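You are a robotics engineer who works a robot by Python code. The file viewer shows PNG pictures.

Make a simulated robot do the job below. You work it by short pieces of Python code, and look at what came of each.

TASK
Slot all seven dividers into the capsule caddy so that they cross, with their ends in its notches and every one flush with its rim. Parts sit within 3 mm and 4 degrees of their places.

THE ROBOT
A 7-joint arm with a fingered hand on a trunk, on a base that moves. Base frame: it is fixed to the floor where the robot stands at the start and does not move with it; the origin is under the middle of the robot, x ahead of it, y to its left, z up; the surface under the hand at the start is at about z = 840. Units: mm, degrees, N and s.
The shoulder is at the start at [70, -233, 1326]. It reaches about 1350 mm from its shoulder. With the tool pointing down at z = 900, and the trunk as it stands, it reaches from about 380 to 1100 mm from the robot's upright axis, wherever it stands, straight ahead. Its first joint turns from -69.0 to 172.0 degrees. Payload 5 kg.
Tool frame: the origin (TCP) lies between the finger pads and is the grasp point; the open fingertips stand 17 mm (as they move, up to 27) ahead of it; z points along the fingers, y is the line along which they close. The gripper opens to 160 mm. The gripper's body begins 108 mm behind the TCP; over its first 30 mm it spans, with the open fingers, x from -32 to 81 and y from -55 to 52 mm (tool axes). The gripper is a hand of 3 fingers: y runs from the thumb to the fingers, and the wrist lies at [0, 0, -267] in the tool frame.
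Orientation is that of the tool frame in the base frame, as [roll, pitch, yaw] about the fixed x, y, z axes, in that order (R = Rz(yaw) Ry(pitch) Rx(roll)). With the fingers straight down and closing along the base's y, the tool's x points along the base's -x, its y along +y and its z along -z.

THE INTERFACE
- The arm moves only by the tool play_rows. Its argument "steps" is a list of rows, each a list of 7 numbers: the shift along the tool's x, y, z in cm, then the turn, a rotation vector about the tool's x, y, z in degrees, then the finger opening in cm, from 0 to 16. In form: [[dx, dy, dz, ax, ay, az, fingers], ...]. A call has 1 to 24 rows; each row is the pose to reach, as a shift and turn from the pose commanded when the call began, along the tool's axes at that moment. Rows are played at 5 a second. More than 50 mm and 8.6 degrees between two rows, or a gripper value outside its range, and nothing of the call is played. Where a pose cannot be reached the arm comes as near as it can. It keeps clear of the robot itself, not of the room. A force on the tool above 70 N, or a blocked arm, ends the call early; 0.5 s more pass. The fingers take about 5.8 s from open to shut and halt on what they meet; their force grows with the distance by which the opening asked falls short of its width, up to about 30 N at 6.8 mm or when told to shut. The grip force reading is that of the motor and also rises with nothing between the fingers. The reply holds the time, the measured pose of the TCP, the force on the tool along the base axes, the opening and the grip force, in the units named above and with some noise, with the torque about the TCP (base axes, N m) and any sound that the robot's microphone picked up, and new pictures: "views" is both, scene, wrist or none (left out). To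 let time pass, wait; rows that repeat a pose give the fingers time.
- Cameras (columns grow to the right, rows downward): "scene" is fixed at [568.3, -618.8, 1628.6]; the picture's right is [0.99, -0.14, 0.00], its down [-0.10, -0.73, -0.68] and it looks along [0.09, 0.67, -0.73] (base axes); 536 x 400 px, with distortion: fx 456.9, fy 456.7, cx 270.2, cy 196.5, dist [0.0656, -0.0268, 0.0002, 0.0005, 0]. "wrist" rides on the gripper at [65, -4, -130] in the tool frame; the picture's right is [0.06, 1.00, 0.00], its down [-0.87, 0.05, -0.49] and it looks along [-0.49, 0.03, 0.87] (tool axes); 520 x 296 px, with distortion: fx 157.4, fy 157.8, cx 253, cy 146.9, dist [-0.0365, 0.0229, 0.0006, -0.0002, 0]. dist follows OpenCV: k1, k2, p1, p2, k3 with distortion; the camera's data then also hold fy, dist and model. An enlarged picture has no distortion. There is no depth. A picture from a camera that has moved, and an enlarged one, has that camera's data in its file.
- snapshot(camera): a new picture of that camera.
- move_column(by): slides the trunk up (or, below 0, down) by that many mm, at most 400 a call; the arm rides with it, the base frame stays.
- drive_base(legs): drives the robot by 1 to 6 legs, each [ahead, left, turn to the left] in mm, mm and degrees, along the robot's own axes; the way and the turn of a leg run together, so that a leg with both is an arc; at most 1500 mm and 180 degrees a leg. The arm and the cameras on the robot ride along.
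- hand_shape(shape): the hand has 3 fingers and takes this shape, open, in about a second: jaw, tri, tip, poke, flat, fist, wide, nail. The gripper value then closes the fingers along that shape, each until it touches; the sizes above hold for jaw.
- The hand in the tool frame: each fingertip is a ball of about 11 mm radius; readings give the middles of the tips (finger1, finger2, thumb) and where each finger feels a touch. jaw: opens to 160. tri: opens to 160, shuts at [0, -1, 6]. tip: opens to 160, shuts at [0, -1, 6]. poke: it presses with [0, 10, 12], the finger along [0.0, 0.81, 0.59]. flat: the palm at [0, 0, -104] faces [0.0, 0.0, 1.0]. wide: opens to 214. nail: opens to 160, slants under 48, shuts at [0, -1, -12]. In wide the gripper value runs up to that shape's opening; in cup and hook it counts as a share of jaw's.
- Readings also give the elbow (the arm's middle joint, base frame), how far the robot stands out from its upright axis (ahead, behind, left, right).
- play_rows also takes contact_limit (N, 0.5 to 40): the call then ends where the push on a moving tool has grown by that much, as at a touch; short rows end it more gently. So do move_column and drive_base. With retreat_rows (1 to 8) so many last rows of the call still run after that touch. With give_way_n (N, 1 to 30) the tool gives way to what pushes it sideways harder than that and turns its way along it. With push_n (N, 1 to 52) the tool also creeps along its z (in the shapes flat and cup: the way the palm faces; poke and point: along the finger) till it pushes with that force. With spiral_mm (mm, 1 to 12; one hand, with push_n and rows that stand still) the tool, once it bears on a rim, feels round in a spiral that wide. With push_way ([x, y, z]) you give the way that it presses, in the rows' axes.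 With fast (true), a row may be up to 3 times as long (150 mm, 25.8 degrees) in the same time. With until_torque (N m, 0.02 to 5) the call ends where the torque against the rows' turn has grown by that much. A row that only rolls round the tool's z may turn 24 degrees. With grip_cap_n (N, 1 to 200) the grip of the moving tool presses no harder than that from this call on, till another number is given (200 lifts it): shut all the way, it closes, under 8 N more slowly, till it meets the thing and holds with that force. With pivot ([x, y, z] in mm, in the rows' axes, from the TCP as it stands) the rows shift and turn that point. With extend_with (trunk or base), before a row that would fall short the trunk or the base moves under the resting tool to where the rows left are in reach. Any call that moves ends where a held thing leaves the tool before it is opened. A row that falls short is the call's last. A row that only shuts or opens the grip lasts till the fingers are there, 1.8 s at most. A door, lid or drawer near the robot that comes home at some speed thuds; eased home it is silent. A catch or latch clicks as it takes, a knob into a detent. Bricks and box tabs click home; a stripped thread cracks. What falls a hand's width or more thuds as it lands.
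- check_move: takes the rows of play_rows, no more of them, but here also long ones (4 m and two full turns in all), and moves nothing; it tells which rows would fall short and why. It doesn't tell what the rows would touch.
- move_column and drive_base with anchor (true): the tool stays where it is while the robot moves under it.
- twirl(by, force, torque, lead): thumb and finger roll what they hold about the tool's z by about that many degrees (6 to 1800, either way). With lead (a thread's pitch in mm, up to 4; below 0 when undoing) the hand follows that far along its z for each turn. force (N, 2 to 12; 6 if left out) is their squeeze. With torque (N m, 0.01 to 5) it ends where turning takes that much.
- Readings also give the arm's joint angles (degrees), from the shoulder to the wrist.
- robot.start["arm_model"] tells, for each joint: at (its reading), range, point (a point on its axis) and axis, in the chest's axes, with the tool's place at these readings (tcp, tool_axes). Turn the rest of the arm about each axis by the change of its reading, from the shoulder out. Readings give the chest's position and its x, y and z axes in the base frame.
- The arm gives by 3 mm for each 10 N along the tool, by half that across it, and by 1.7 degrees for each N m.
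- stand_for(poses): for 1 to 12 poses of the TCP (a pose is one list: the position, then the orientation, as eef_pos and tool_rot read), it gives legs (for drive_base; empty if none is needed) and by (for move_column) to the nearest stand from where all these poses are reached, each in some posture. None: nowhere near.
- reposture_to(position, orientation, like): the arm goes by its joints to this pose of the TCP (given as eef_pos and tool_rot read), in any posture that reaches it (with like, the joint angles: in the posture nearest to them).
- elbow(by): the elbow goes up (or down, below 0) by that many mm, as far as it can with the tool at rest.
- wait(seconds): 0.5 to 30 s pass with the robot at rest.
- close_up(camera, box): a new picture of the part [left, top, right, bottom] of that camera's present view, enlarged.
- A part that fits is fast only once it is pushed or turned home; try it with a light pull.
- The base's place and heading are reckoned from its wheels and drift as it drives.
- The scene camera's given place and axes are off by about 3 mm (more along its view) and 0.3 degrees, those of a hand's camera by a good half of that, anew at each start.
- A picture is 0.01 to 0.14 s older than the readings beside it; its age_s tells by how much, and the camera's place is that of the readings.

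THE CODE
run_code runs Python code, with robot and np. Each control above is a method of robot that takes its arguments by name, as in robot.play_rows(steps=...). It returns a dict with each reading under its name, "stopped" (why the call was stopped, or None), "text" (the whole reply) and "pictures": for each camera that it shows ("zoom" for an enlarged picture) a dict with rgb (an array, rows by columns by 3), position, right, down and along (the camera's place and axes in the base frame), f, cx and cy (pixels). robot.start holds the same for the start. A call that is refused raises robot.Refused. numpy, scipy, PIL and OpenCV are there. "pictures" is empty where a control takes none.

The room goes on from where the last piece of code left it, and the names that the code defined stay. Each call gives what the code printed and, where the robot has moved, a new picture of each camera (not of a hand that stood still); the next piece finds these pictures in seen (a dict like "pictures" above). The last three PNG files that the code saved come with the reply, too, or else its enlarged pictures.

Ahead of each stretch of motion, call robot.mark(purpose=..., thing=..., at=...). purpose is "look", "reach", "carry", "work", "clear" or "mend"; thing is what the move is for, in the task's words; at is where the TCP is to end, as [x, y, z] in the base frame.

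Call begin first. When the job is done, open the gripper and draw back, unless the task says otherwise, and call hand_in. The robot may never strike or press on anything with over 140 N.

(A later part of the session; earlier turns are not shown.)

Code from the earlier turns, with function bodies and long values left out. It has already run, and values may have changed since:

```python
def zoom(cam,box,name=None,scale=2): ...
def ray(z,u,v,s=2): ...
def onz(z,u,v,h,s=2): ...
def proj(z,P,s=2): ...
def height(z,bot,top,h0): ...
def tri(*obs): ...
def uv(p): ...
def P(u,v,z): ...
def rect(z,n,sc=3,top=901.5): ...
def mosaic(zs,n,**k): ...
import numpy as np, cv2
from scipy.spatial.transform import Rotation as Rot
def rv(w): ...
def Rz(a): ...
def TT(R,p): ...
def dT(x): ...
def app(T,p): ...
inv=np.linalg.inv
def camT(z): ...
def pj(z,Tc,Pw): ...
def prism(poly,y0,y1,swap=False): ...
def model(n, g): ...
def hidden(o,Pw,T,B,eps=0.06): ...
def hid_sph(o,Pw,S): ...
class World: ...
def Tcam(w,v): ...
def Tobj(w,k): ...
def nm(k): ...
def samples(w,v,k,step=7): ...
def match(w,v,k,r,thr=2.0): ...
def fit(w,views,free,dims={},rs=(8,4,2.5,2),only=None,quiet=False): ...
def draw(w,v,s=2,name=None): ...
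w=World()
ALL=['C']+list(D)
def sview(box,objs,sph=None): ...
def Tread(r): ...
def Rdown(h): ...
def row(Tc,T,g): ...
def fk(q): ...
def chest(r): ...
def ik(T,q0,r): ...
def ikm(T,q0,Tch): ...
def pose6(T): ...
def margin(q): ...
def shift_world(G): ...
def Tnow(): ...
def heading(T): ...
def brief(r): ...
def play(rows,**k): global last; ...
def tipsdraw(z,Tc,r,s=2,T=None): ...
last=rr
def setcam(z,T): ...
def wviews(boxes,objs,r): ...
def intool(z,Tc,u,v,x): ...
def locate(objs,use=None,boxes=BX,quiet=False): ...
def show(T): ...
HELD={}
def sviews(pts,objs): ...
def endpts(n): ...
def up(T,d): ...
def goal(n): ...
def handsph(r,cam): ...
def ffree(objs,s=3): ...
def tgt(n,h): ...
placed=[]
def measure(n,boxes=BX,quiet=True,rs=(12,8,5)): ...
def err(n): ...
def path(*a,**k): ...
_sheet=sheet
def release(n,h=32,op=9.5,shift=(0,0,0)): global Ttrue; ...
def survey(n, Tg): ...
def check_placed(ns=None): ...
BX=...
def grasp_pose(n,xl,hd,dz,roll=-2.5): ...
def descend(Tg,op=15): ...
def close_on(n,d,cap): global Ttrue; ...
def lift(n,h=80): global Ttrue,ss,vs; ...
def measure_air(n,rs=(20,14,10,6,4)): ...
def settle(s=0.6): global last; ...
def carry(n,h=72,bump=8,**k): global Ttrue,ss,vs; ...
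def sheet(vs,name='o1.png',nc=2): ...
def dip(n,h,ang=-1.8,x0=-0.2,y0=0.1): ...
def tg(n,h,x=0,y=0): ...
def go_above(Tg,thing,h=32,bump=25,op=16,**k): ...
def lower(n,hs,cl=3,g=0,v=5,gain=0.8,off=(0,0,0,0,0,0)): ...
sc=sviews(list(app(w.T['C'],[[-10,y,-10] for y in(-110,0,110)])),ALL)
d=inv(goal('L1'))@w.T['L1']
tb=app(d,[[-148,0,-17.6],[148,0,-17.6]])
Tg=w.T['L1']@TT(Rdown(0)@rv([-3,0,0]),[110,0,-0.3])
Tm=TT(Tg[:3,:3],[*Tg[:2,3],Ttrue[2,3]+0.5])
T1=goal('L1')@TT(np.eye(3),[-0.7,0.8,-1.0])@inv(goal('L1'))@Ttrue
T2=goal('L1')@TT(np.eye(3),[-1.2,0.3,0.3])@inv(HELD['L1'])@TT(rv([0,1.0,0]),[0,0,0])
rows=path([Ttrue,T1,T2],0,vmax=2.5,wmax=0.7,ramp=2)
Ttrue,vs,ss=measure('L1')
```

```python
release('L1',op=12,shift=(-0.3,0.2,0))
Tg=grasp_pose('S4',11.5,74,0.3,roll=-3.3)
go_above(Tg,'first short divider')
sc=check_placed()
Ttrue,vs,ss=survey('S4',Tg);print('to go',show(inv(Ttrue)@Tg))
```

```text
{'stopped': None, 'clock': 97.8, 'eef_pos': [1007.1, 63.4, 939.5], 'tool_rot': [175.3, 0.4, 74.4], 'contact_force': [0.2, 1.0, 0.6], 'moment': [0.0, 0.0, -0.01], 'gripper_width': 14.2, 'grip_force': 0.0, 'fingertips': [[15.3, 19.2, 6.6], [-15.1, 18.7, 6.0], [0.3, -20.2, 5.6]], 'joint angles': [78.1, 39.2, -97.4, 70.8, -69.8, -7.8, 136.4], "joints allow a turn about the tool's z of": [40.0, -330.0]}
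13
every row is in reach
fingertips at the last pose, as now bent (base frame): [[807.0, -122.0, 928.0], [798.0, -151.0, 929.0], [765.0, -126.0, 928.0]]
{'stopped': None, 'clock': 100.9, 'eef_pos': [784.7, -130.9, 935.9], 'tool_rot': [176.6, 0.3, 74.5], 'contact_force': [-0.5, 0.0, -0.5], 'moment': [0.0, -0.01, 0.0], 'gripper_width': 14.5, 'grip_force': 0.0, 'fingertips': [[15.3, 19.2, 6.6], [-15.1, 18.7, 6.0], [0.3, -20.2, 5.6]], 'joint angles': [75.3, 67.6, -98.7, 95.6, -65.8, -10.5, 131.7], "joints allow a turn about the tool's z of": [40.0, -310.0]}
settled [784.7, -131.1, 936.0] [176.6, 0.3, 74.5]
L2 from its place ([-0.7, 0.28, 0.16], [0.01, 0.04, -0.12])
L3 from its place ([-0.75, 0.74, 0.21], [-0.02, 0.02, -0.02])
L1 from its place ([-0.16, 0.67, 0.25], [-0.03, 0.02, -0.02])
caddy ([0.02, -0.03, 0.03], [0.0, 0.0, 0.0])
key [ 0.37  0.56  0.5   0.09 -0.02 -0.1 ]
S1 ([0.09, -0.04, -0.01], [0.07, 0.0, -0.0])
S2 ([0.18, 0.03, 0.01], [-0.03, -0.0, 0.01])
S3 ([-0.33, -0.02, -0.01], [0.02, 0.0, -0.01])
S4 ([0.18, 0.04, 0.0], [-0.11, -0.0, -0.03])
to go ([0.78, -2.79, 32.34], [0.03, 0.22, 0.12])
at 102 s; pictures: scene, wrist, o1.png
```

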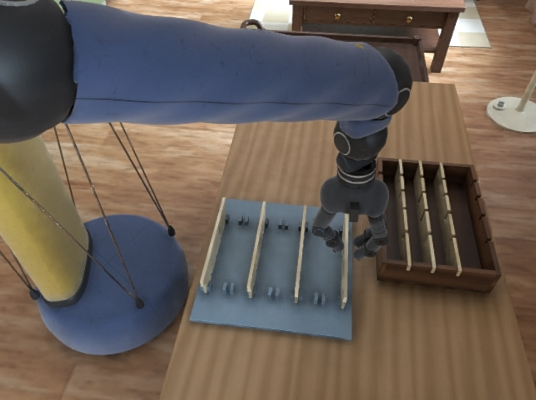

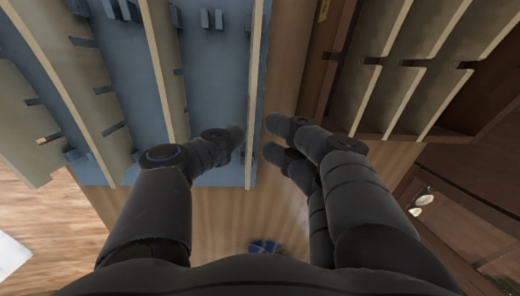

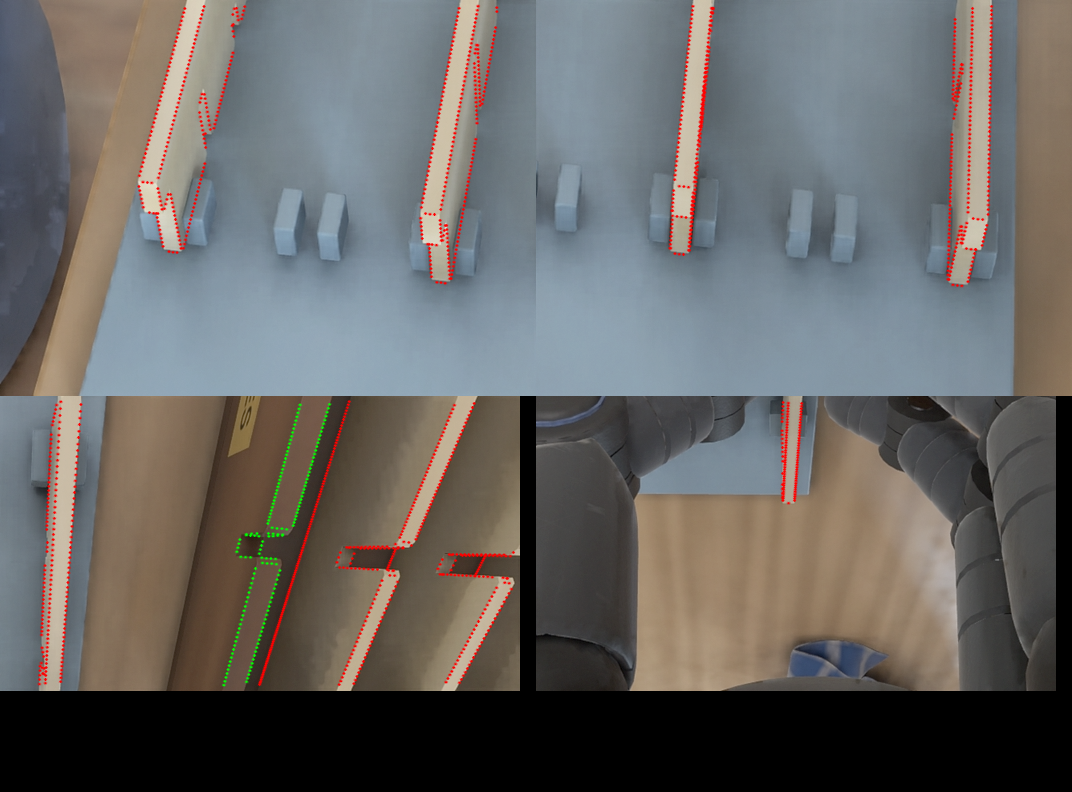

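```python
def pick(n,hd):
    global Ttrue,vs,ss
    Tg=grasp_pose(n,11.5,hd,0.3,roll=-3.3)
    e=(Ttrue[:3,3]-Tg[:3,3])*[1,1,0];assert np.linalg.norm(e)<5
    descend(TT(Tg[:3,:3],Tg[:3,3]+0.4*e),16);assert not last['stopped']
    Ttrue,vs,ss=survey(n,Tg);d=(inv(Ttrue)@Tg)[:3,3];print('to go',d)
    close_on(n,0.7*d,18);assert all(t is not None for t in last['touch'])
    lift(n,74)
pick('S4',74)
```

```text
{'stopped': None, 'clock': 104.1, 'eef_pos': [784.4, -131.6, 901.7], 'tool_rot': [176.8, -0.3, 74.7], 'contact_force': [0.0, -0.2, 0.6], 'moment': [-0.04, 0.03, 0.01], 'gripper_width': 14.5, 'grip_force': 0.0, 'fingertips': [[15.3, 19.2, 6.6], [-15.1, 18.7, 6.0], [0.3, -20.2, 5.6]], 'joint angles': [73.3, 66.5, -100.1, 93.4, -62.2, -10.3, 130.4], "joints allow a turn about the tool's z of": [40.0, -310.0]}
key [-0.51  0.46 -0.58  0.02 -0.12  0.02]
S1 ([-0.03, 0.0, 0.01], [-0.0, 0.0, 0.0])
S2 ([-0.0, 0.01, -0.0], [-0.01, -0.0, -0.0])
S3 ([-0.07, -0.0, -0.02], [0.05, 0.0, 0.01])
S4 ([-0.04, 0.02, 0.0], [-0.02, -0.0, -0.01])
to go [ 0.64  0.55 -0.93]
{'stopped': None, 'clock': 105.8, 'eef_pos': [783.0, -130.2, 902.8], 'tool_rot': [176.8, -0.3, 74.7], 'contact_force': [0.5, 0.8, -0.4], 'mean force': [-0.18, 0.28, 0.05], 'moment': [0.0, 0.0, -0.08], 'gripper_width': 0.7, 'grip_force': 18.3, 'fingertips': [[14.5, 11.7, 7.4], [-15.0, 12.7, 6.3], [-0.7, -11.0, 4.5]], 'touch': [[15.0, 2.9, 6.5], [-15.4, 3.2, 4.9], [-0.1, -3.1, 4.7]], 'joint angles': [73.3, 66.5, -100.0, 93.5, -62.3, -10.3, 130.4], "joints allow a turn about the tool's z of": [40.0, -310.0]}
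key [ 1.34  0.82  0.46  0.01 -0.14  0.06]
S1 ([0.02, -0.0, 0.01], [0.0, 0.0, -0.0])
S2 ([-0.03, 0.0, -0.0], [-0.0, -0.0, -0.0])
S3 ([0.03, 0.0, -0.01], [-0.01, 0.0, -0.01])
S4 ([-0.04, 0.45, 0.0], [-0.5, -0.0, 0.33])
TCP in part [11.97 -0.87 -0.19]
{'stopped': None, 'clock': 107.9, 'eef_pos': [784.5, -129.7, 977.3], 'tool_rot': [176.8, -0.3, 74.7], 'contact_force': [0.6, -0.3, 0.0], 'moment': [-0.06, 0.02, 0.0], 'gripper_width': 0.6, 'grip_force': 18.0, 'fingertips': [[14.5, 11.7, 7.4], [-15.0, 12.7, 6.3], [-0.7, -11.0, 4.5]], 'touch': [[15.8, 3.5, 5.9], [-15.3, 4.5, 5.0], [-0.4, -3.3, 5.2]], 'joint angles': [78.4, 68.9, -98.0, 97.6, -69.2, -8.9, 132.6], "joints allow a turn about the tool's z of": [40.0, -310.0]}
n 697 med 0.19 in 0.87
  S4 [0.01, 0.01, -0.07, -0.01, -0.05, -0.01] sd [0.16, 0.06, 0.39, 0.06, 0.21, 0.03]
key [ 0.87  1.44  0.6   0.   -0.06  0.06] change in grip ([-0.08, -0.15, 0.31], [-0.54, -0.62, 0.47]) TCP in part [12.03 -0.81 -0.64]
low corners [[ 812.31  -25.95  920.98]
 [ 762.8  -214.53  923.08]]
at 108 s; pictures: scene, wrist, o1.png
```

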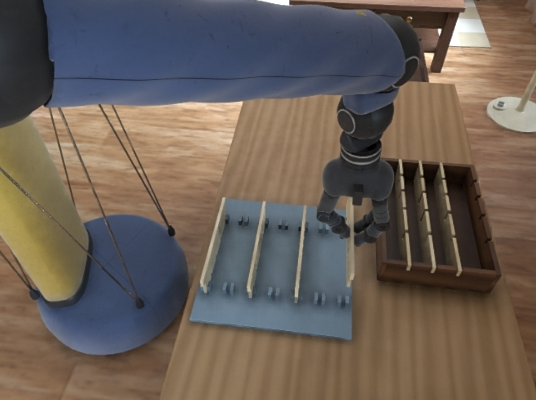

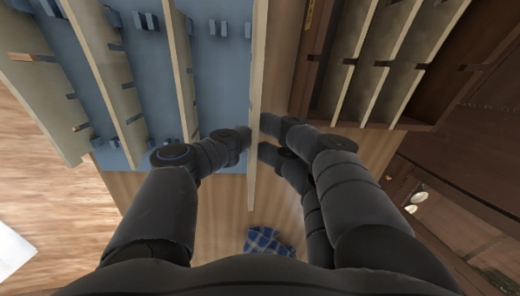

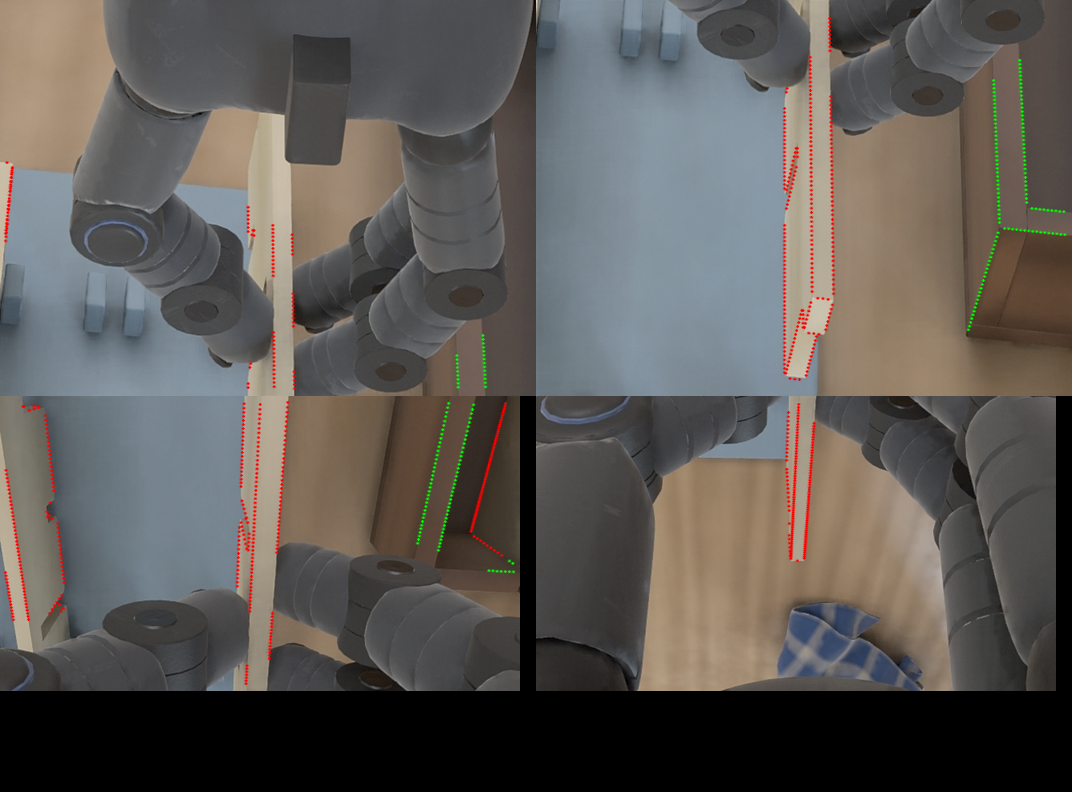

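```python
def sheet(vs,name='o1.png',nc=2):
    _sheet([vs[i] for i in (0,1,5,6)] if len(vs)==8 else vs,name,nc)
carry('S4',h=65,vmax=30,wmax=7,ramp=5)
```

```text
17
every row is in reach
fingertips at the last pose, as now bent (base frame): [[1016.0, 60.0, 962.0], [1045.0, 52.0, 962.0], [1024.0, 34.0, 962.0]]
{'stopped': None, 'clock': 111.7, 'eef_pos': [1027.5, 44.2, 968.3], 'tool_rot': [175.8, -0.7, 163.2], 'contact_force': [-0.7, 0.9, 0.2], 'moment': [0.0, 0.01, 0.0], 'gripper_width': 0.7, 'grip_force': 17.5, 'fingertips': [[14.5, 11.7, 7.4], [-14.9, 11.4, 5.7], [-0.7, -11.0, 4.5]], 'touch': [[14.7, 2.5, 6.1], [-14.8, 3.3, 5.2], [-0.5, -2.8, 4.7]], 'joint angles': [84.8, 37.5, -107.1, 63.9, -67.4, 8.2, 44.6], "joints allow a turn about the tool's z of": [140.0, -230.0]}
settled [1028.0, 44.4, 968.3] [175.7, -0.7, 163.2]
n 1226 med 0.13 in 0.94
  S4 [0.07, 0.03, -0.02, -0.0, 0.04, 0.03] sd [0.04, 0.04, 0.05, 0.06, 0.04, 0.03]
{'t': np.float64(5.97)}
key [ 0.49 -0.38 -0.61  0.01 -0.19 -0.07] caddy moved ([-0.06, -0.05, 0.0], [-0.0, 0.0, -0.03])
change in grip ([-0.02, -0.02, 0.08], [-0.08, -0.12, -0.15]) TCP in part [12.05 -0.76 -0.75]
S4 from its place ([-0.34, -0.06, 64.28], [-0.24, -0.36, -0.56]) lower corners [[-97.48, 0.66, 7.68], [97.5, -1.24, 8.89]]
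at 112 s; pictures: scene, wrist, o1.png
```

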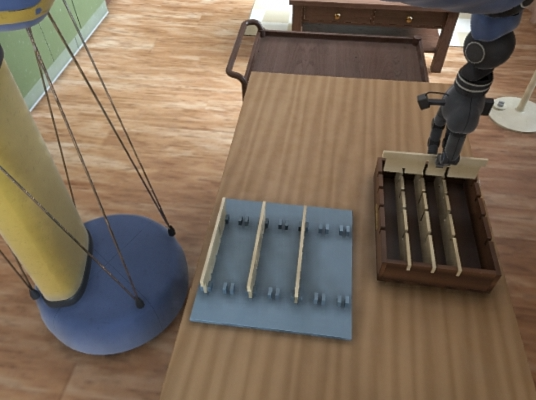

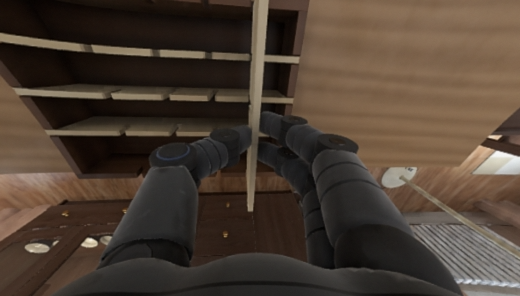

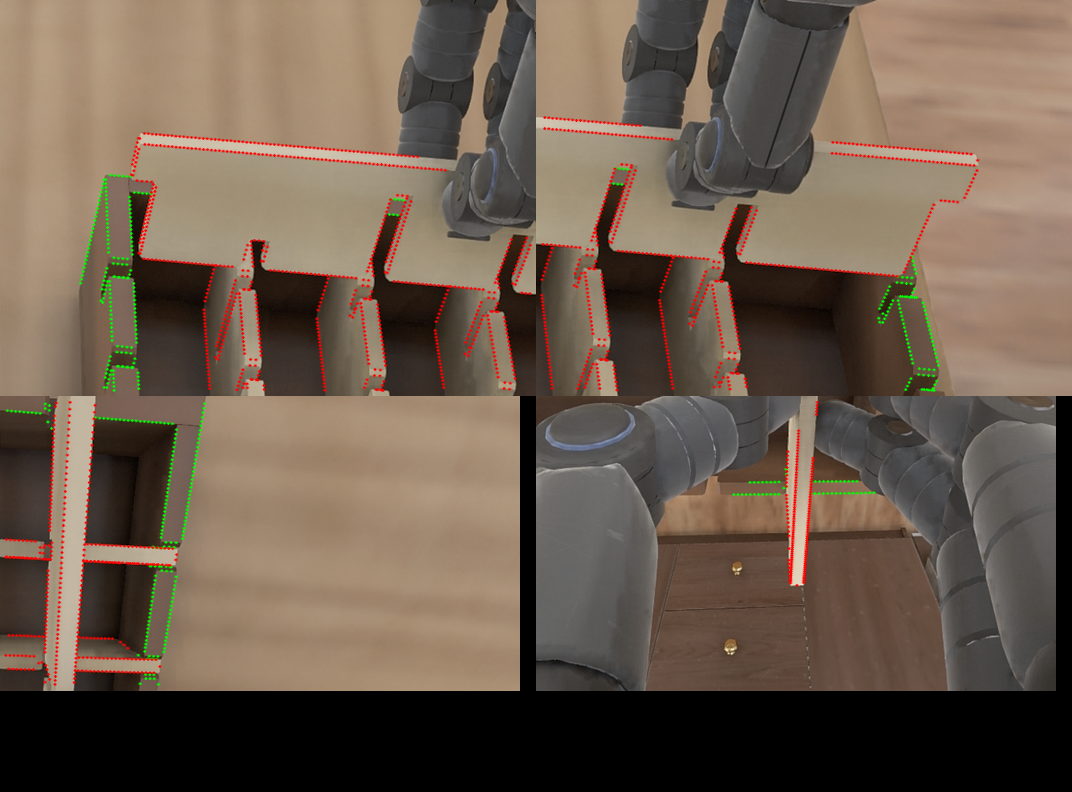

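```python
OFF=(-0.35,-0.35,0,0,0,0)
lower('S4',[58,46],gain=0.7,v=4,cl=4,off=OFF);Ttrue,vs,ss=measure('S4')
```

```text
{'stopped': None, 'clock': 113.9, 'eef_pos': [1027.3, 45.4, 948.7], 'tool_rot': [175.9, -1.3, 163.7], 'contact_force': [-0.3, -1.1, -0.7], 'moment': [-0.02, 0.03, 0.0], 'gripper_width': 0.6, 'grip_force': 18.6, 'fingertips': [[14.5, 11.7, 7.4], [-14.9, 11.4, 5.7], [-0.7, -11.0, 4.5]], 'touch': [[14.7, 2.7, 6.3], [-15.3, 3.9, 5.2], [-0.8, -3.6, 4.3]], 'joint angles': [84.0, 36.4, -108.7, 62.2, -65.9, 9.3, 44.0], "joints allow a turn about the tool's z of": [140.0, -230.0]}
n 1182 med 0.13 in 0.95
  S4 [0.08, 0.04, -0.04, -0.01, 0.05, 0.04] sd [0.04, 0.04, 0.05, 0.06, 0.04, 0.03]
{'t': np.float64(5.95)}
key [-0.18 -0.1  -1.03 -0.06 -0.04  0.02] caddy moved ([0.01, 0.04, 0.01], [0.0, -0.0, -0.0])
change in grip ([0.04, -0.02, 0.02], [-0.13, 0.04, 0.11]) TCP in part [12.   -0.76 -0.76]
S4 from its place ([-1.02, 0.23, 45.38], [-0.39, 0.22, 0.06]) lower corners [[-98.73, -0.26, -10.24], [96.26, -0.06, -11.0]]
at 114 s; pictures: scene, wrist, o1.png
```

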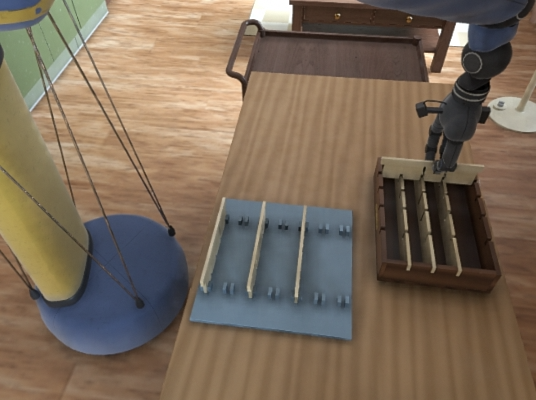

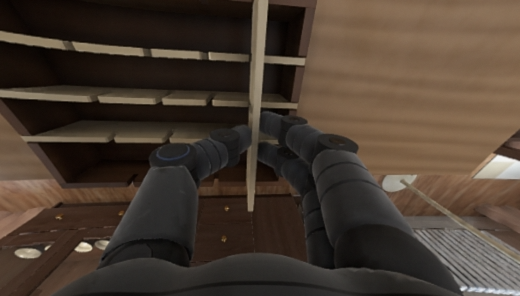

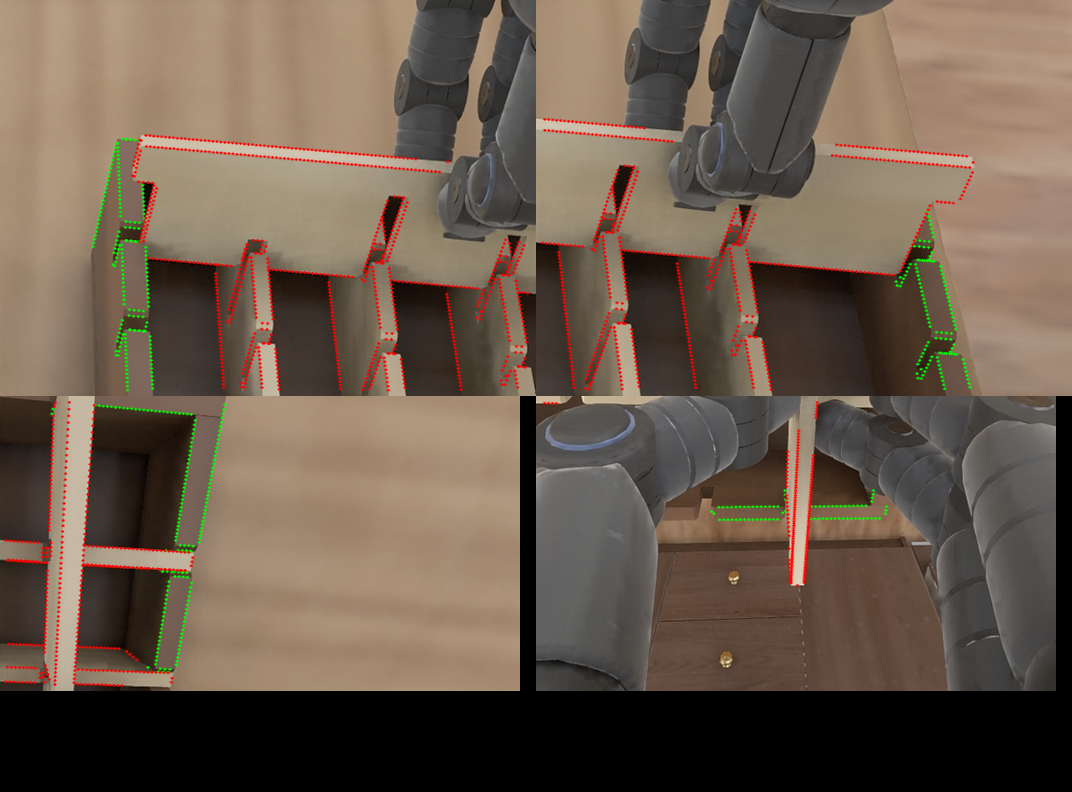

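```python
OFF=(-0.1,-0.35,0,0,0,0)
lower('S4',[43,21],gain=0.8,v=4,cl=5,off=OFF);Ttrue,vs,ss=measure('S4')
```

```text
{'stopped': "stopped in row 6: the force on the tool changed by as much as was asked; the commanded pose now lies on the row's line, as far along as the tool got", 'clock': 115.5, 'eef_pos': [1028.3, 43.6, 937.7], 'tool_rot': [175.2, -0.9, 163.7], 'contact_force': [-0.3, -0.2, -1.0], 'moment': [-0.03, -0.01, 0.03], 'gripper_width': 0.6, 'grip_force': 17.9, 'fingertips': [[14.5, 11.7, 7.4], [-14.9, 11.4, 5.7], [0.4, -12.0, 5.3]], 'touch': [[15.3, 2.9, 6.1], [-14.3, 3.5, 5.2], [-0.4, -2.3, 4.3]], 'joint angles': [83.1, 36.6, -108.3, 61.7, -64.8, 9.2, 43.4], "joints allow a turn about the tool's z of": [140.0, -230.0], 'stopped in row 6': "the force on the tool changed by as much as was asked; the commanded pose now lies on the row's line, as far along as the tool got"}
n 1069 med 0.14 in 0.97
  S4 [0.08, 0.02, -0.03, -0.01, 0.03, 0.03] sd [0.05, 0.04, 0.05, 0.06, 0.05, 0.03]
{'t': np.float64(5.96)}
key [-0.27  0.31 -0.69 -0.02 -0.11 -0.05] caddy moved ([0.25, 0.0, 0.0], [0.0, 0.0, -0.1])
change in grip ([-0.08, -0.11, -0.05], [0.4, -0.06, -0.19]) TCP in part [12.09 -0.61 -0.72]
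S4 from its place ([0.36, -1.61, 34.08], [0.62, -0.2, -0.02]) lower corners [[-96.93, -0.97, -22.26], [98.05, -1.04, -21.57]]
at 116 s; pictures: scene, wrist, o1.png
```

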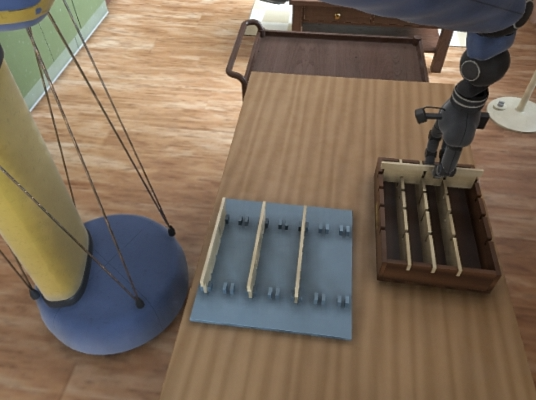

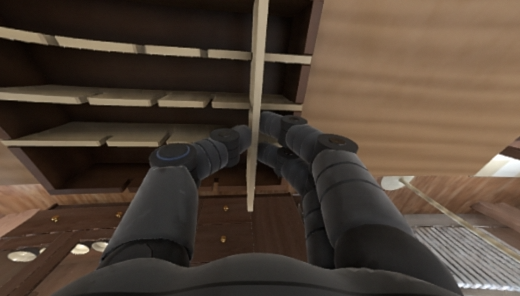

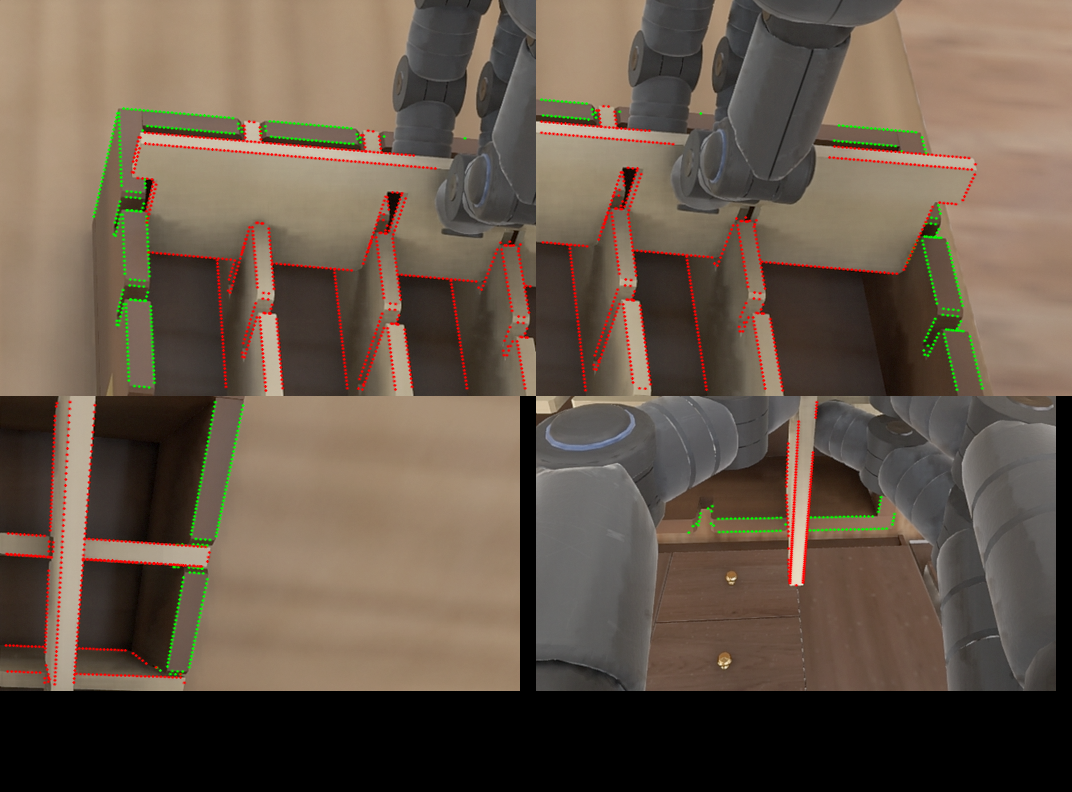

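```python
OFF=(-0.2,-0.35,0,0,0,0)
lower('S4',[32,20.5],gain=0.55,v=3,cl=6,off=OFF);Ttrue,vs,ss=measure('S4')
```

```text
{'stopped': None, 'clock': 117.0, 'eef_pos': [1027.5, 45.5, 925.9], 'tool_rot': [175.7, -0.9, 163.7], 'contact_force': [-1.0, 0.3, -0.6], 'moment': [-0.01, 0.02, 0.0], 'gripper_width': 0.6, 'grip_force': 17.8, 'fingertips': [[14.5, 11.7, 7.4], [-14.9, 11.4, 5.7], [0.4, -12.0, 5.3]], 'touch': [[15.0, 3.5, 6.2], [-15.3, 2.9, 4.0], [-0.5, -2.7, 4.8]], 'joint angles': [82.3, 35.8, -108.4, 60.5, -64.4, 8.9, 43.1], "joints allow a turn about the tool's z of": [140.0, -230.0]}
n 1006 med 0.1 in 0.98
  S4 [0.05, 0.02, -0.02, 0.0, 0.03, 0.03] sd [0.05, 0.04, 0.05, 0.06, 0.04, 0.03]
{'t': np.float64(5.98)}
key [-0.32  1.07  0.15 -0.03 -0.08 -0.05] caddy moved ([0.03, 0.01, 0.01], [0.0, -0.0, 0.01])
change in grip ([0.02, -0.03, 0.01], [-0.2, -0.19, 0.1]) TCP in part [12.07 -0.6  -0.77]
S4 from its place ([0.18, 0.08, 21.92], [-0.06, -0.41, 0.09]) lower corners [[-96.92, -0.14, -34.77], [98.06, 0.18, -33.39]]
at 117 s; pictures: scene, wrist, o1.png
```

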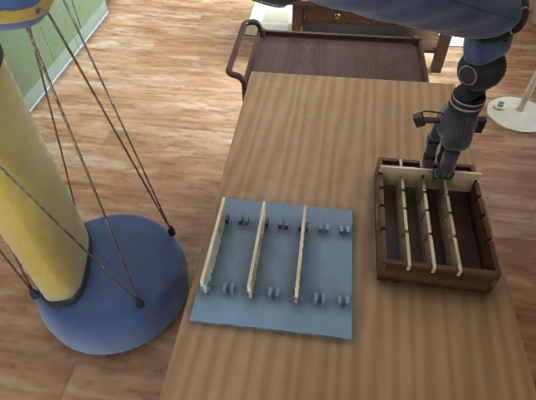

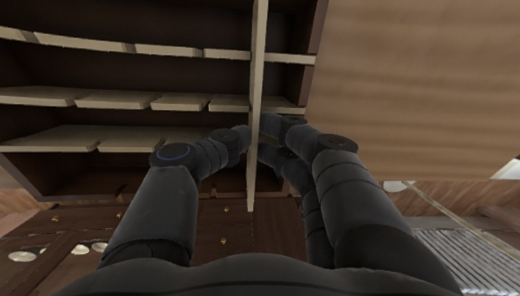

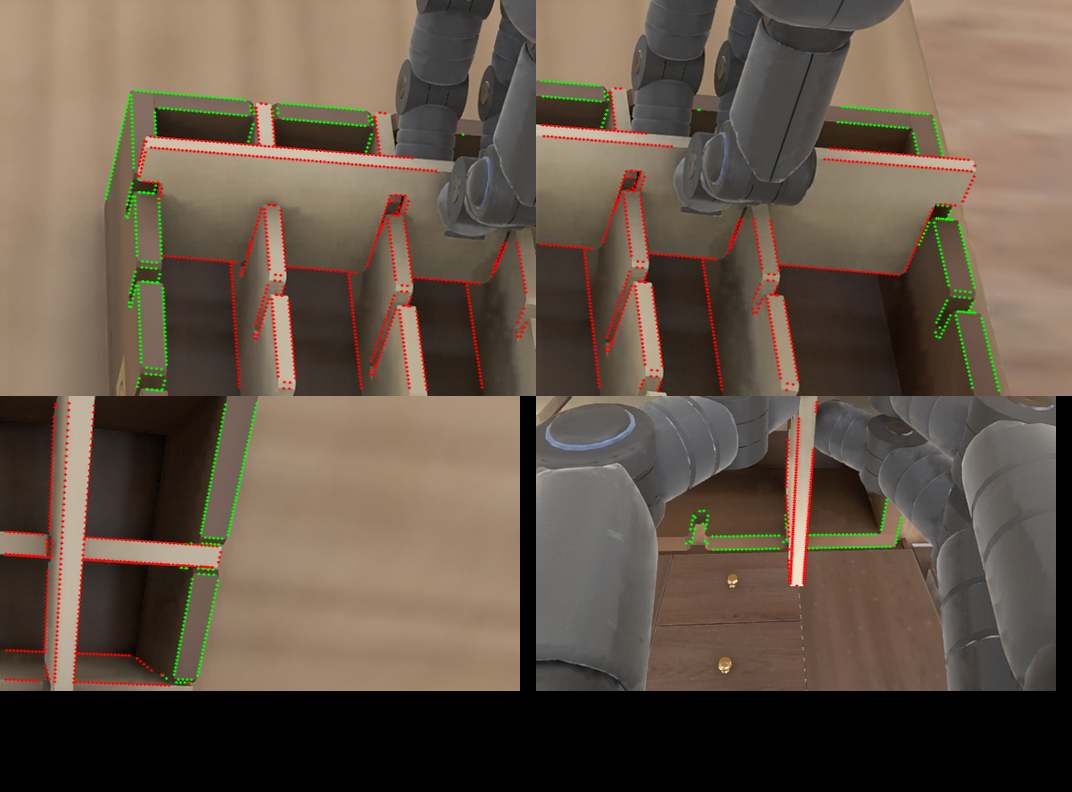

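```python
def let_slide(n,h=19.5,gain=0.5):
    global Ttrue
    d=inv(goal(n))@w.T[n];off=np.array(OFF,float);e=off+(np.r_[d[0,3],d[1,3],0,Rot.from_matrix(d[:3,:3]).as_rotvec(degrees=True)]-off)*(1-gain)
    T1=up(goal(n),min(h,d[2,3]))@dT(e)@inv(HELD[n]);f=lambda g:[float(a) for a in row(Ttrue,T1,g)]
    play(([f(0)]*2 if d[2,3]-h>1 else [])+[f(16)]*3);Ttrue=T1
    w.T[n]=goal(n)
    sc=sviews(list(app(goal(n),[[-55,0,-10],[55,0,-10]])),ALL);_sheet(sc);return sc
sc=let_slide('S4')
```

```text
{'stopped': None, 'clock': 118.9, 'eef_pos': [1027.8, 43.7, 922.7], 'tool_rot': [175.7, -1.4, 163.7], 'contact_force': [-0.4, 0.2, 0.0], 'mean force': [-0.06, -0.05, 0.59], 'moment': [0.01, -0.02, 0.0], 'gripper_width': 18.0, 'grip_force': 0.0, 'fingertips': [[15.3, 19.5, 6.3], [-15.1, 19.7, 6.0], [0.2, -20.4, 5.8]], 'touch': [None, [-20.9, 17.2, 17.5], None], 'joint angles': [82.1, 35.5, -108.5, 59.7, -64.7, 9.5, 42.7], "joints allow a turn about the tool's z of": [140.0, -230.0]}
at 119 s; pictures: scene, wrist, o1.png
```

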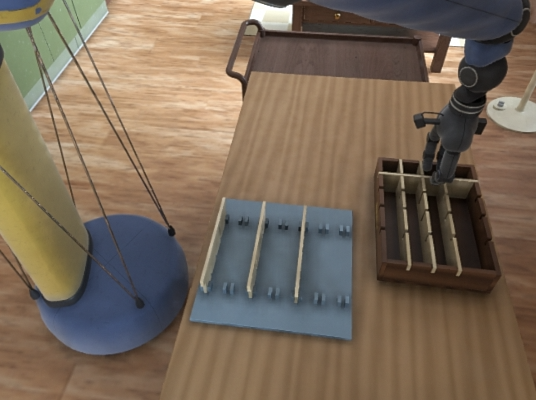

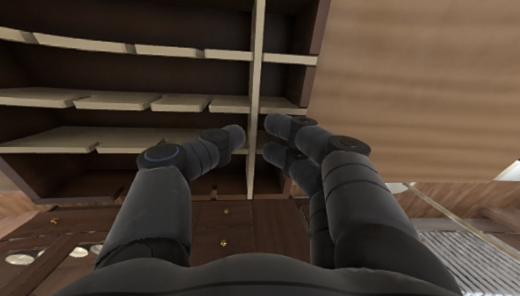

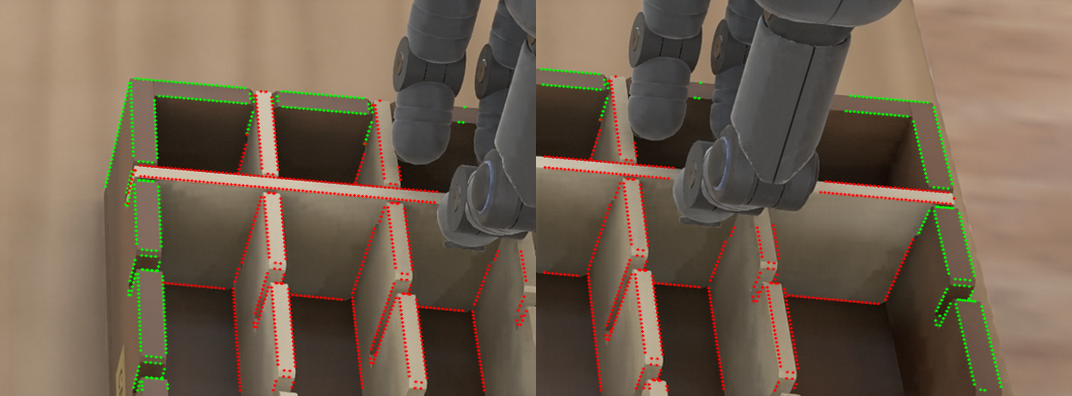

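```python
def next_short(done,n,hd,thing):
    global Ttrue,vs,ss,sc
    placed.append(done);HELD.pop(done)
    Tg=grasp_pose(n,11.5,hd,0.3,roll=-3.3)
    robot.mark(purpose='reach',thing=thing,at=[float(a) for a in Tg[:3,3]])
    Th=up(Tg,32);T1=up(Ttrue,22);hm=(heading(Th)+heading(Ttrue))/2
    Tm=TT(Rdown(hm)@rv([-3.3,0,0]),(Th[:3,3]+T1[:3,3])/2+[0,0,20])
    rest=path([T1,Tm,Th],16,vmax=35,wmax=7.5,smooth=1.5,ramp=5)
    rows=[[float(a) for a in row(Ttrue,T,16)] for T in [up(Ttrue,7),up(Ttrue,17)]+[T1@dT(np.r_[np.array(q[:3])*10,q[3:6]]) for q in rest]]
    print(len(rows));ck=robot.check_move(steps=rows);print(ck['text']);assert 'every row' in ck['text']
    play(rows);settle();sc=check_placed()
    Ttrue,vs,ss=survey(n,Tg);print('to go',show(inv(Ttrue)@Tg))
next_short('S4','S3',254,'second short divider')
```

```text
19
every row is in reach
fingertips at the last pose, as now bent (base frame): [[682.0, -95.0, 930.0], [690.0, -66.0, 930.0], [724.0, -91.0, 929.0]]
{'stopped': None, 'clock': 123.2, 'eef_pos': [705.5, -87.0, 935.5], 'tool_rot': [176.4, 0.4, -105.5], 'contact_force': [0.8, 0.6, -0.2], 'moment': [-0.01, 0.0, -0.01], 'gripper_width': 17.6, 'grip_force': 0.2, 'fingertips': [[15.3, 19.5, 6.3], [-15.5, 18.2, 5.4], [0.2, -20.4, 5.8]], 'joint angles': [91.3, 67.0, -121.8, 104.3, -62.1, -4.3, -39.3], "joints allow a turn about the tool's z of": [210.0, -130.0]}
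settled [705.4, -87.1, 935.5] [176.4, 0.4, -105.6]
L2 from its place ([-0.72, 0.29, 0.24], [0.0, 0.05, -0.11])
L3 from its place ([-0.43, 0.45, 0.12], [-0.05, 0.01, -0.01])
L1 from its place ([-0.31, 0.02, 0.37], [-0.04, 0.03, 0.06])
S4 from its place ([-0.3, -0.13, -0.21], [-0.09, -0.14, -0.08])
caddy ([0.3, -0.0, 0.05], [0.0, -0.0, -0.11])
key [-0.14 -0.09 -1.36  0.15 -0.06 -0.19]
S1 ([-0.08, -0.0, 0.01], [-0.02, 0.0, 0.01])
S2 ([-0.13, -0.01, -0.0], [0.03, -0.0, -0.0])
S3 ([0.27, 0.0, 0.0], [-0.18, 0.0, -0.06])
to go ([-2.65, -1.08, 33.1], [0.15, 0.26, 0.1])
at 124 s; pictures: scene, wrist, o1.png
```

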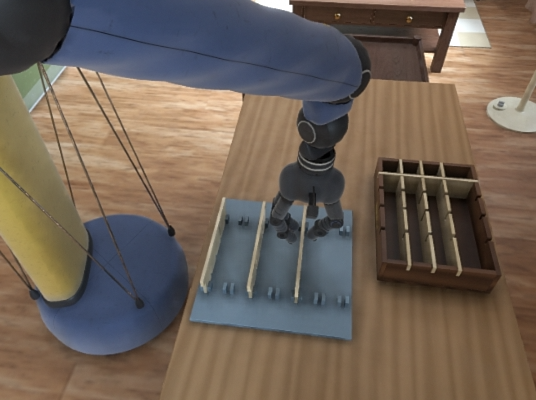

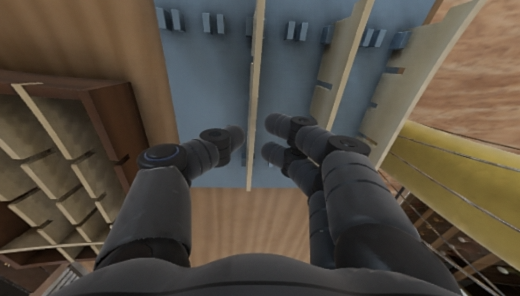

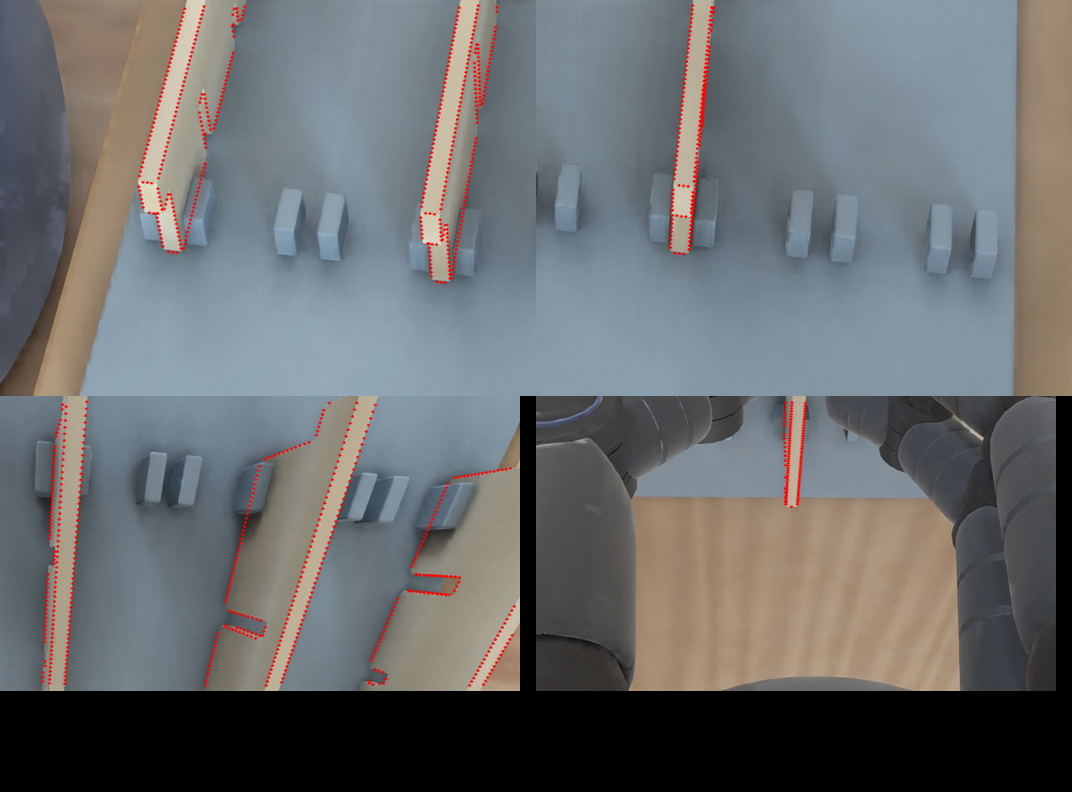

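```python
pick('S3',254)
assert app(w.T['S3'],[[-97,0,-56],[97,0,-56]])[:,2].min()>914
carry('S3',h=65,vmax=30,wmax=7,ramp=5)
```

```text
{'stopped': None, 'clock': 125.6, 'eef_pos': [703.8, -84.6, 902.3], 'tool_rot': [176.5, -0.2, -105.4], 'contact_force': [0.6, -0.3, 0.2], 'moment': [0.0, 0.0, -0.02], 'gripper_width': 17.6, 'grip_force': 0.0, 'fingertips': [[15.3, 19.5, 6.3], [-15.5, 18.2, 5.4], [0.2, -20.4, 5.8]], 'joint angles': [88.0, 65.5, -121.9, 102.5, -59.6, -5.5, -39.6], "joints allow a turn about the tool's z of": [210.0, -130.0]}
key [-0.34 -0.48 -1.51  0.03 -0.02  0.06]
S1 ([0.09, 0.0, 0.01], [0.01, 0.0, -0.01])
S2 ([-0.02, 0.0, -0.01], [-0.01, -0.0, 0.0])
S3 ([-0.1, -0.03, 0.0], [-0.01, 0.0, -0.03])
to go [-1.21 -1.22 -0.11]
{'stopped': None, 'clock': 127.3, 'eef_pos': [704.7, -84.6, 901.8], 'tool_rot': [176.5, -0.2, -105.5], 'contact_force': [0.6, -0.1, 0.9], 'mean force': [-0.12, 0.14, -0.21], 'moment': [0.01, -0.01, -0.02], 'gripper_width': 2.5, 'grip_force': 17.6, 'fingertips': [[14.9, 11.3, 5.9], [-14.9, 11.0, 6.7], [0.1, -11.4, 4.0]], 'touch': [[14.8, 2.9, 6.1], [-15.6, 3.2, 5.3], [0.2, -2.9, 5.2]], 'joint angles': [88.0, 65.3, -121.8, 102.4, -59.6, -5.4, -39.5], "joints allow a turn about the tool's z of": [210.0, -130.0]}
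key [-1.31  0.38 -1.51  0.02 -0.01 -0.01]
S1 ([0.04, 0.0, 0.0], [0.01, 0.0, -0.0])
S2 ([-0.02, 0.0, -0.01], [0.0, -0.0, -0.0])
S3 ([0.12, -0.19, 0.0], [-0.23, 0.0, 0.12])
TCP in part [11.33 -0.38  0.15]
{'stopped': None, 'clock': 129.2, 'eef_pos': [707.6, -84.1, 976.9], 'tool_rot': [176.6, -0.2, -105.5], 'contact_force': [-0.1, 0.5, -0.8], 'moment': [0.02, 0.0, -0.01], 'gripper_width': 2.5, 'grip_force': 17.7, 'fingertips': [[14.9, 11.3, 5.9], [-14.9, 11.0, 6.7], [0.1, -11.4, 4.0]], 'touch': [[15.0, 3.0, 6.0], [-14.9, 2.4, 4.9], [-0.3, -3.5, 5.1]], 'joint angles': [93.9, 68.2, -119.8, 106.7, -66.7, -3.7, -37.9], "joints allow a turn about the tool's z of": [210.0, -130.0]}
n 748 med 0.21 in 0.94
  S3 [0.0, 0.0, -0.02, -0.02, 0.01, -0.01] sd [0.13, 0.04, 0.31, 0.05, 0.12, 0.03]
key [ 0.56 -1.29 -0.94 -0.02 -0.01 -0.02] change in grip ([-0.18, -0.08, 0.4], [-0.4, -0.34, 0.18]) TCP in part [11.5  -0.33 -0.33]
low corners [[ 678.51 -190.41  920.79]
 [ 729.99   -2.34  922.01]]
17
every row is in reach
fingertips at the last pose, as now bent (base frame): [[988.0, -35.0, 964.0], [1017.0, -43.0, 963.0], [996.0, -61.0, 964.0]]
{'stopped': None, 'clock': 133.2, 'eef_pos': [999.7, -49.6, 968.7], 'tool_rot': [175.9, -0.3, 163.9], 'contact_force': [0.9, 0.2, 0.1], 'moment': [-0.01, -0.01, -0.01], 'gripper_width': 2.5, 'grip_force': 17.4, 'fingertips': [[14.9, 11.3, 5.9], [-14.9, 11.0, 6.7], [0.1, -11.4, 4.0]], 'touch': [[15.0, 2.9, 6.1], [-14.5, 2.4, 5.1], [-1.3, -2.2, 4.9]], 'joint angles': [84.0, 44.1, -105.7, 64.3, -67.8, 7.7, 37.6], "joints allow a turn about the tool's z of": [140.0, -230.0]}
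settled [999.2, -49.5, 968.6] [175.9, -0.3, 163.9]
n 1161 med 0.15 in 0.94
  S3 [0.03, 0.02, -0.02, -0.0, 0.02, 0.02] sd [0.04, 0.04, 0.05, 0.06, 0.04, 0.03]
{'t': np.float64(5.97)}
key [-0.07  0.78 -0.53  0.02 -0.1   0.02] caddy moved ([-0.06, -0.04, 0.0], [-0.0, 0.0, -0.02])
change in grip ([0.09, 0.0, 0.0], [-0.44, 0.01, 0.04]) TCP in part [11.42 -0.34 -0.33]
S3 from its place ([-1.14, 1.01, 64.63], [-0.6, -0.19, -0.08]) lower corners [[-98.45, 0.56, 8.3], [96.54, 0.28, 8.96]]
at 134 s; pictures: scene, wrist, o1.png
```

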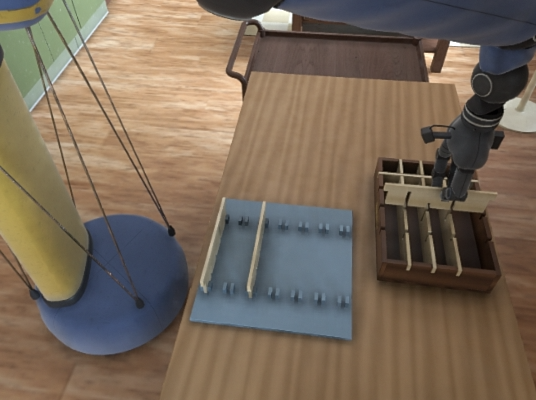

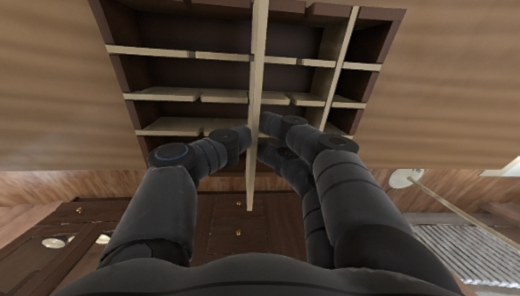

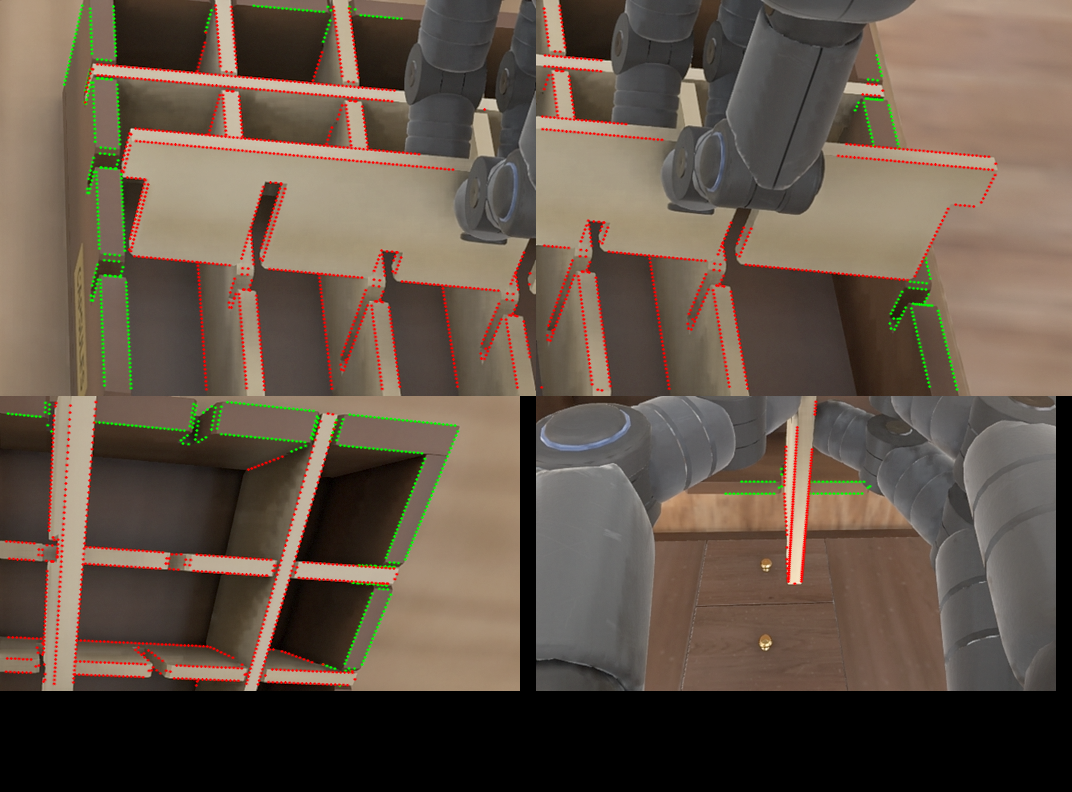

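```python
OFF=(-0.2,-0.45,0,0,0,0)
lower('S3',[58,46],gain=0.6,v=4,cl=4,off=OFF);Ttrue,vs,ss=measure('S3')
```

```text
{'stopped': None, 'clock': 135.3, 'eef_pos': [1000.4, -52.6, 948.9], 'tool_rot': [175.3, -0.6, 163.9], 'contact_force': [-0.3, 0.3, -2.0], 'moment': [0.02, -0.02, 0.01], 'gripper_width': 2.5, 'grip_force': 18.0, 'fingertips': [[14.9, 11.3, 5.9], [-14.9, 11.0, 6.7], [0.1, -11.4, 4.0]], 'touch': [[15.4, 3.5, 5.6], [-15.1, 3.2, 4.7], [-0.1, -3.7, 5.5]], 'joint angles': [83.3, 43.7, -107.2, 63.0, -65.8, 9.0, 37.2], "joints allow a turn about the tool's z of": [140.0, -220.0]}
n 1123 med 0.15 in 0.95
  S3 [0.05, 0.02, -0.02, -0.02, 0.02, 0.01] sd [0.05, 0.04, 0.05, 0.06, 0.04, 0.03]
{'t': np.float64(5.96)}
key [ 0.14  0.21 -1.84 -0.08 -0.08 -0.02] caddy moved ([-0.02, 0.04, 0.0], [-0.0, 0.01, 0.0])
change in grip ([0.01, 0.02, 0.05], [-0.02, 0.03, 0.01]) TCP in part [11.41 -0.37 -0.37]
S3 from its place ([-0.03, -1.54, 46.01], [-0.02, 0.03, -0.04]) lower corners [[-97.55, -1.49, -9.95], [97.44, -1.63, -10.04]]
at 135 s; pictures: scene, wrist, o1.png
```

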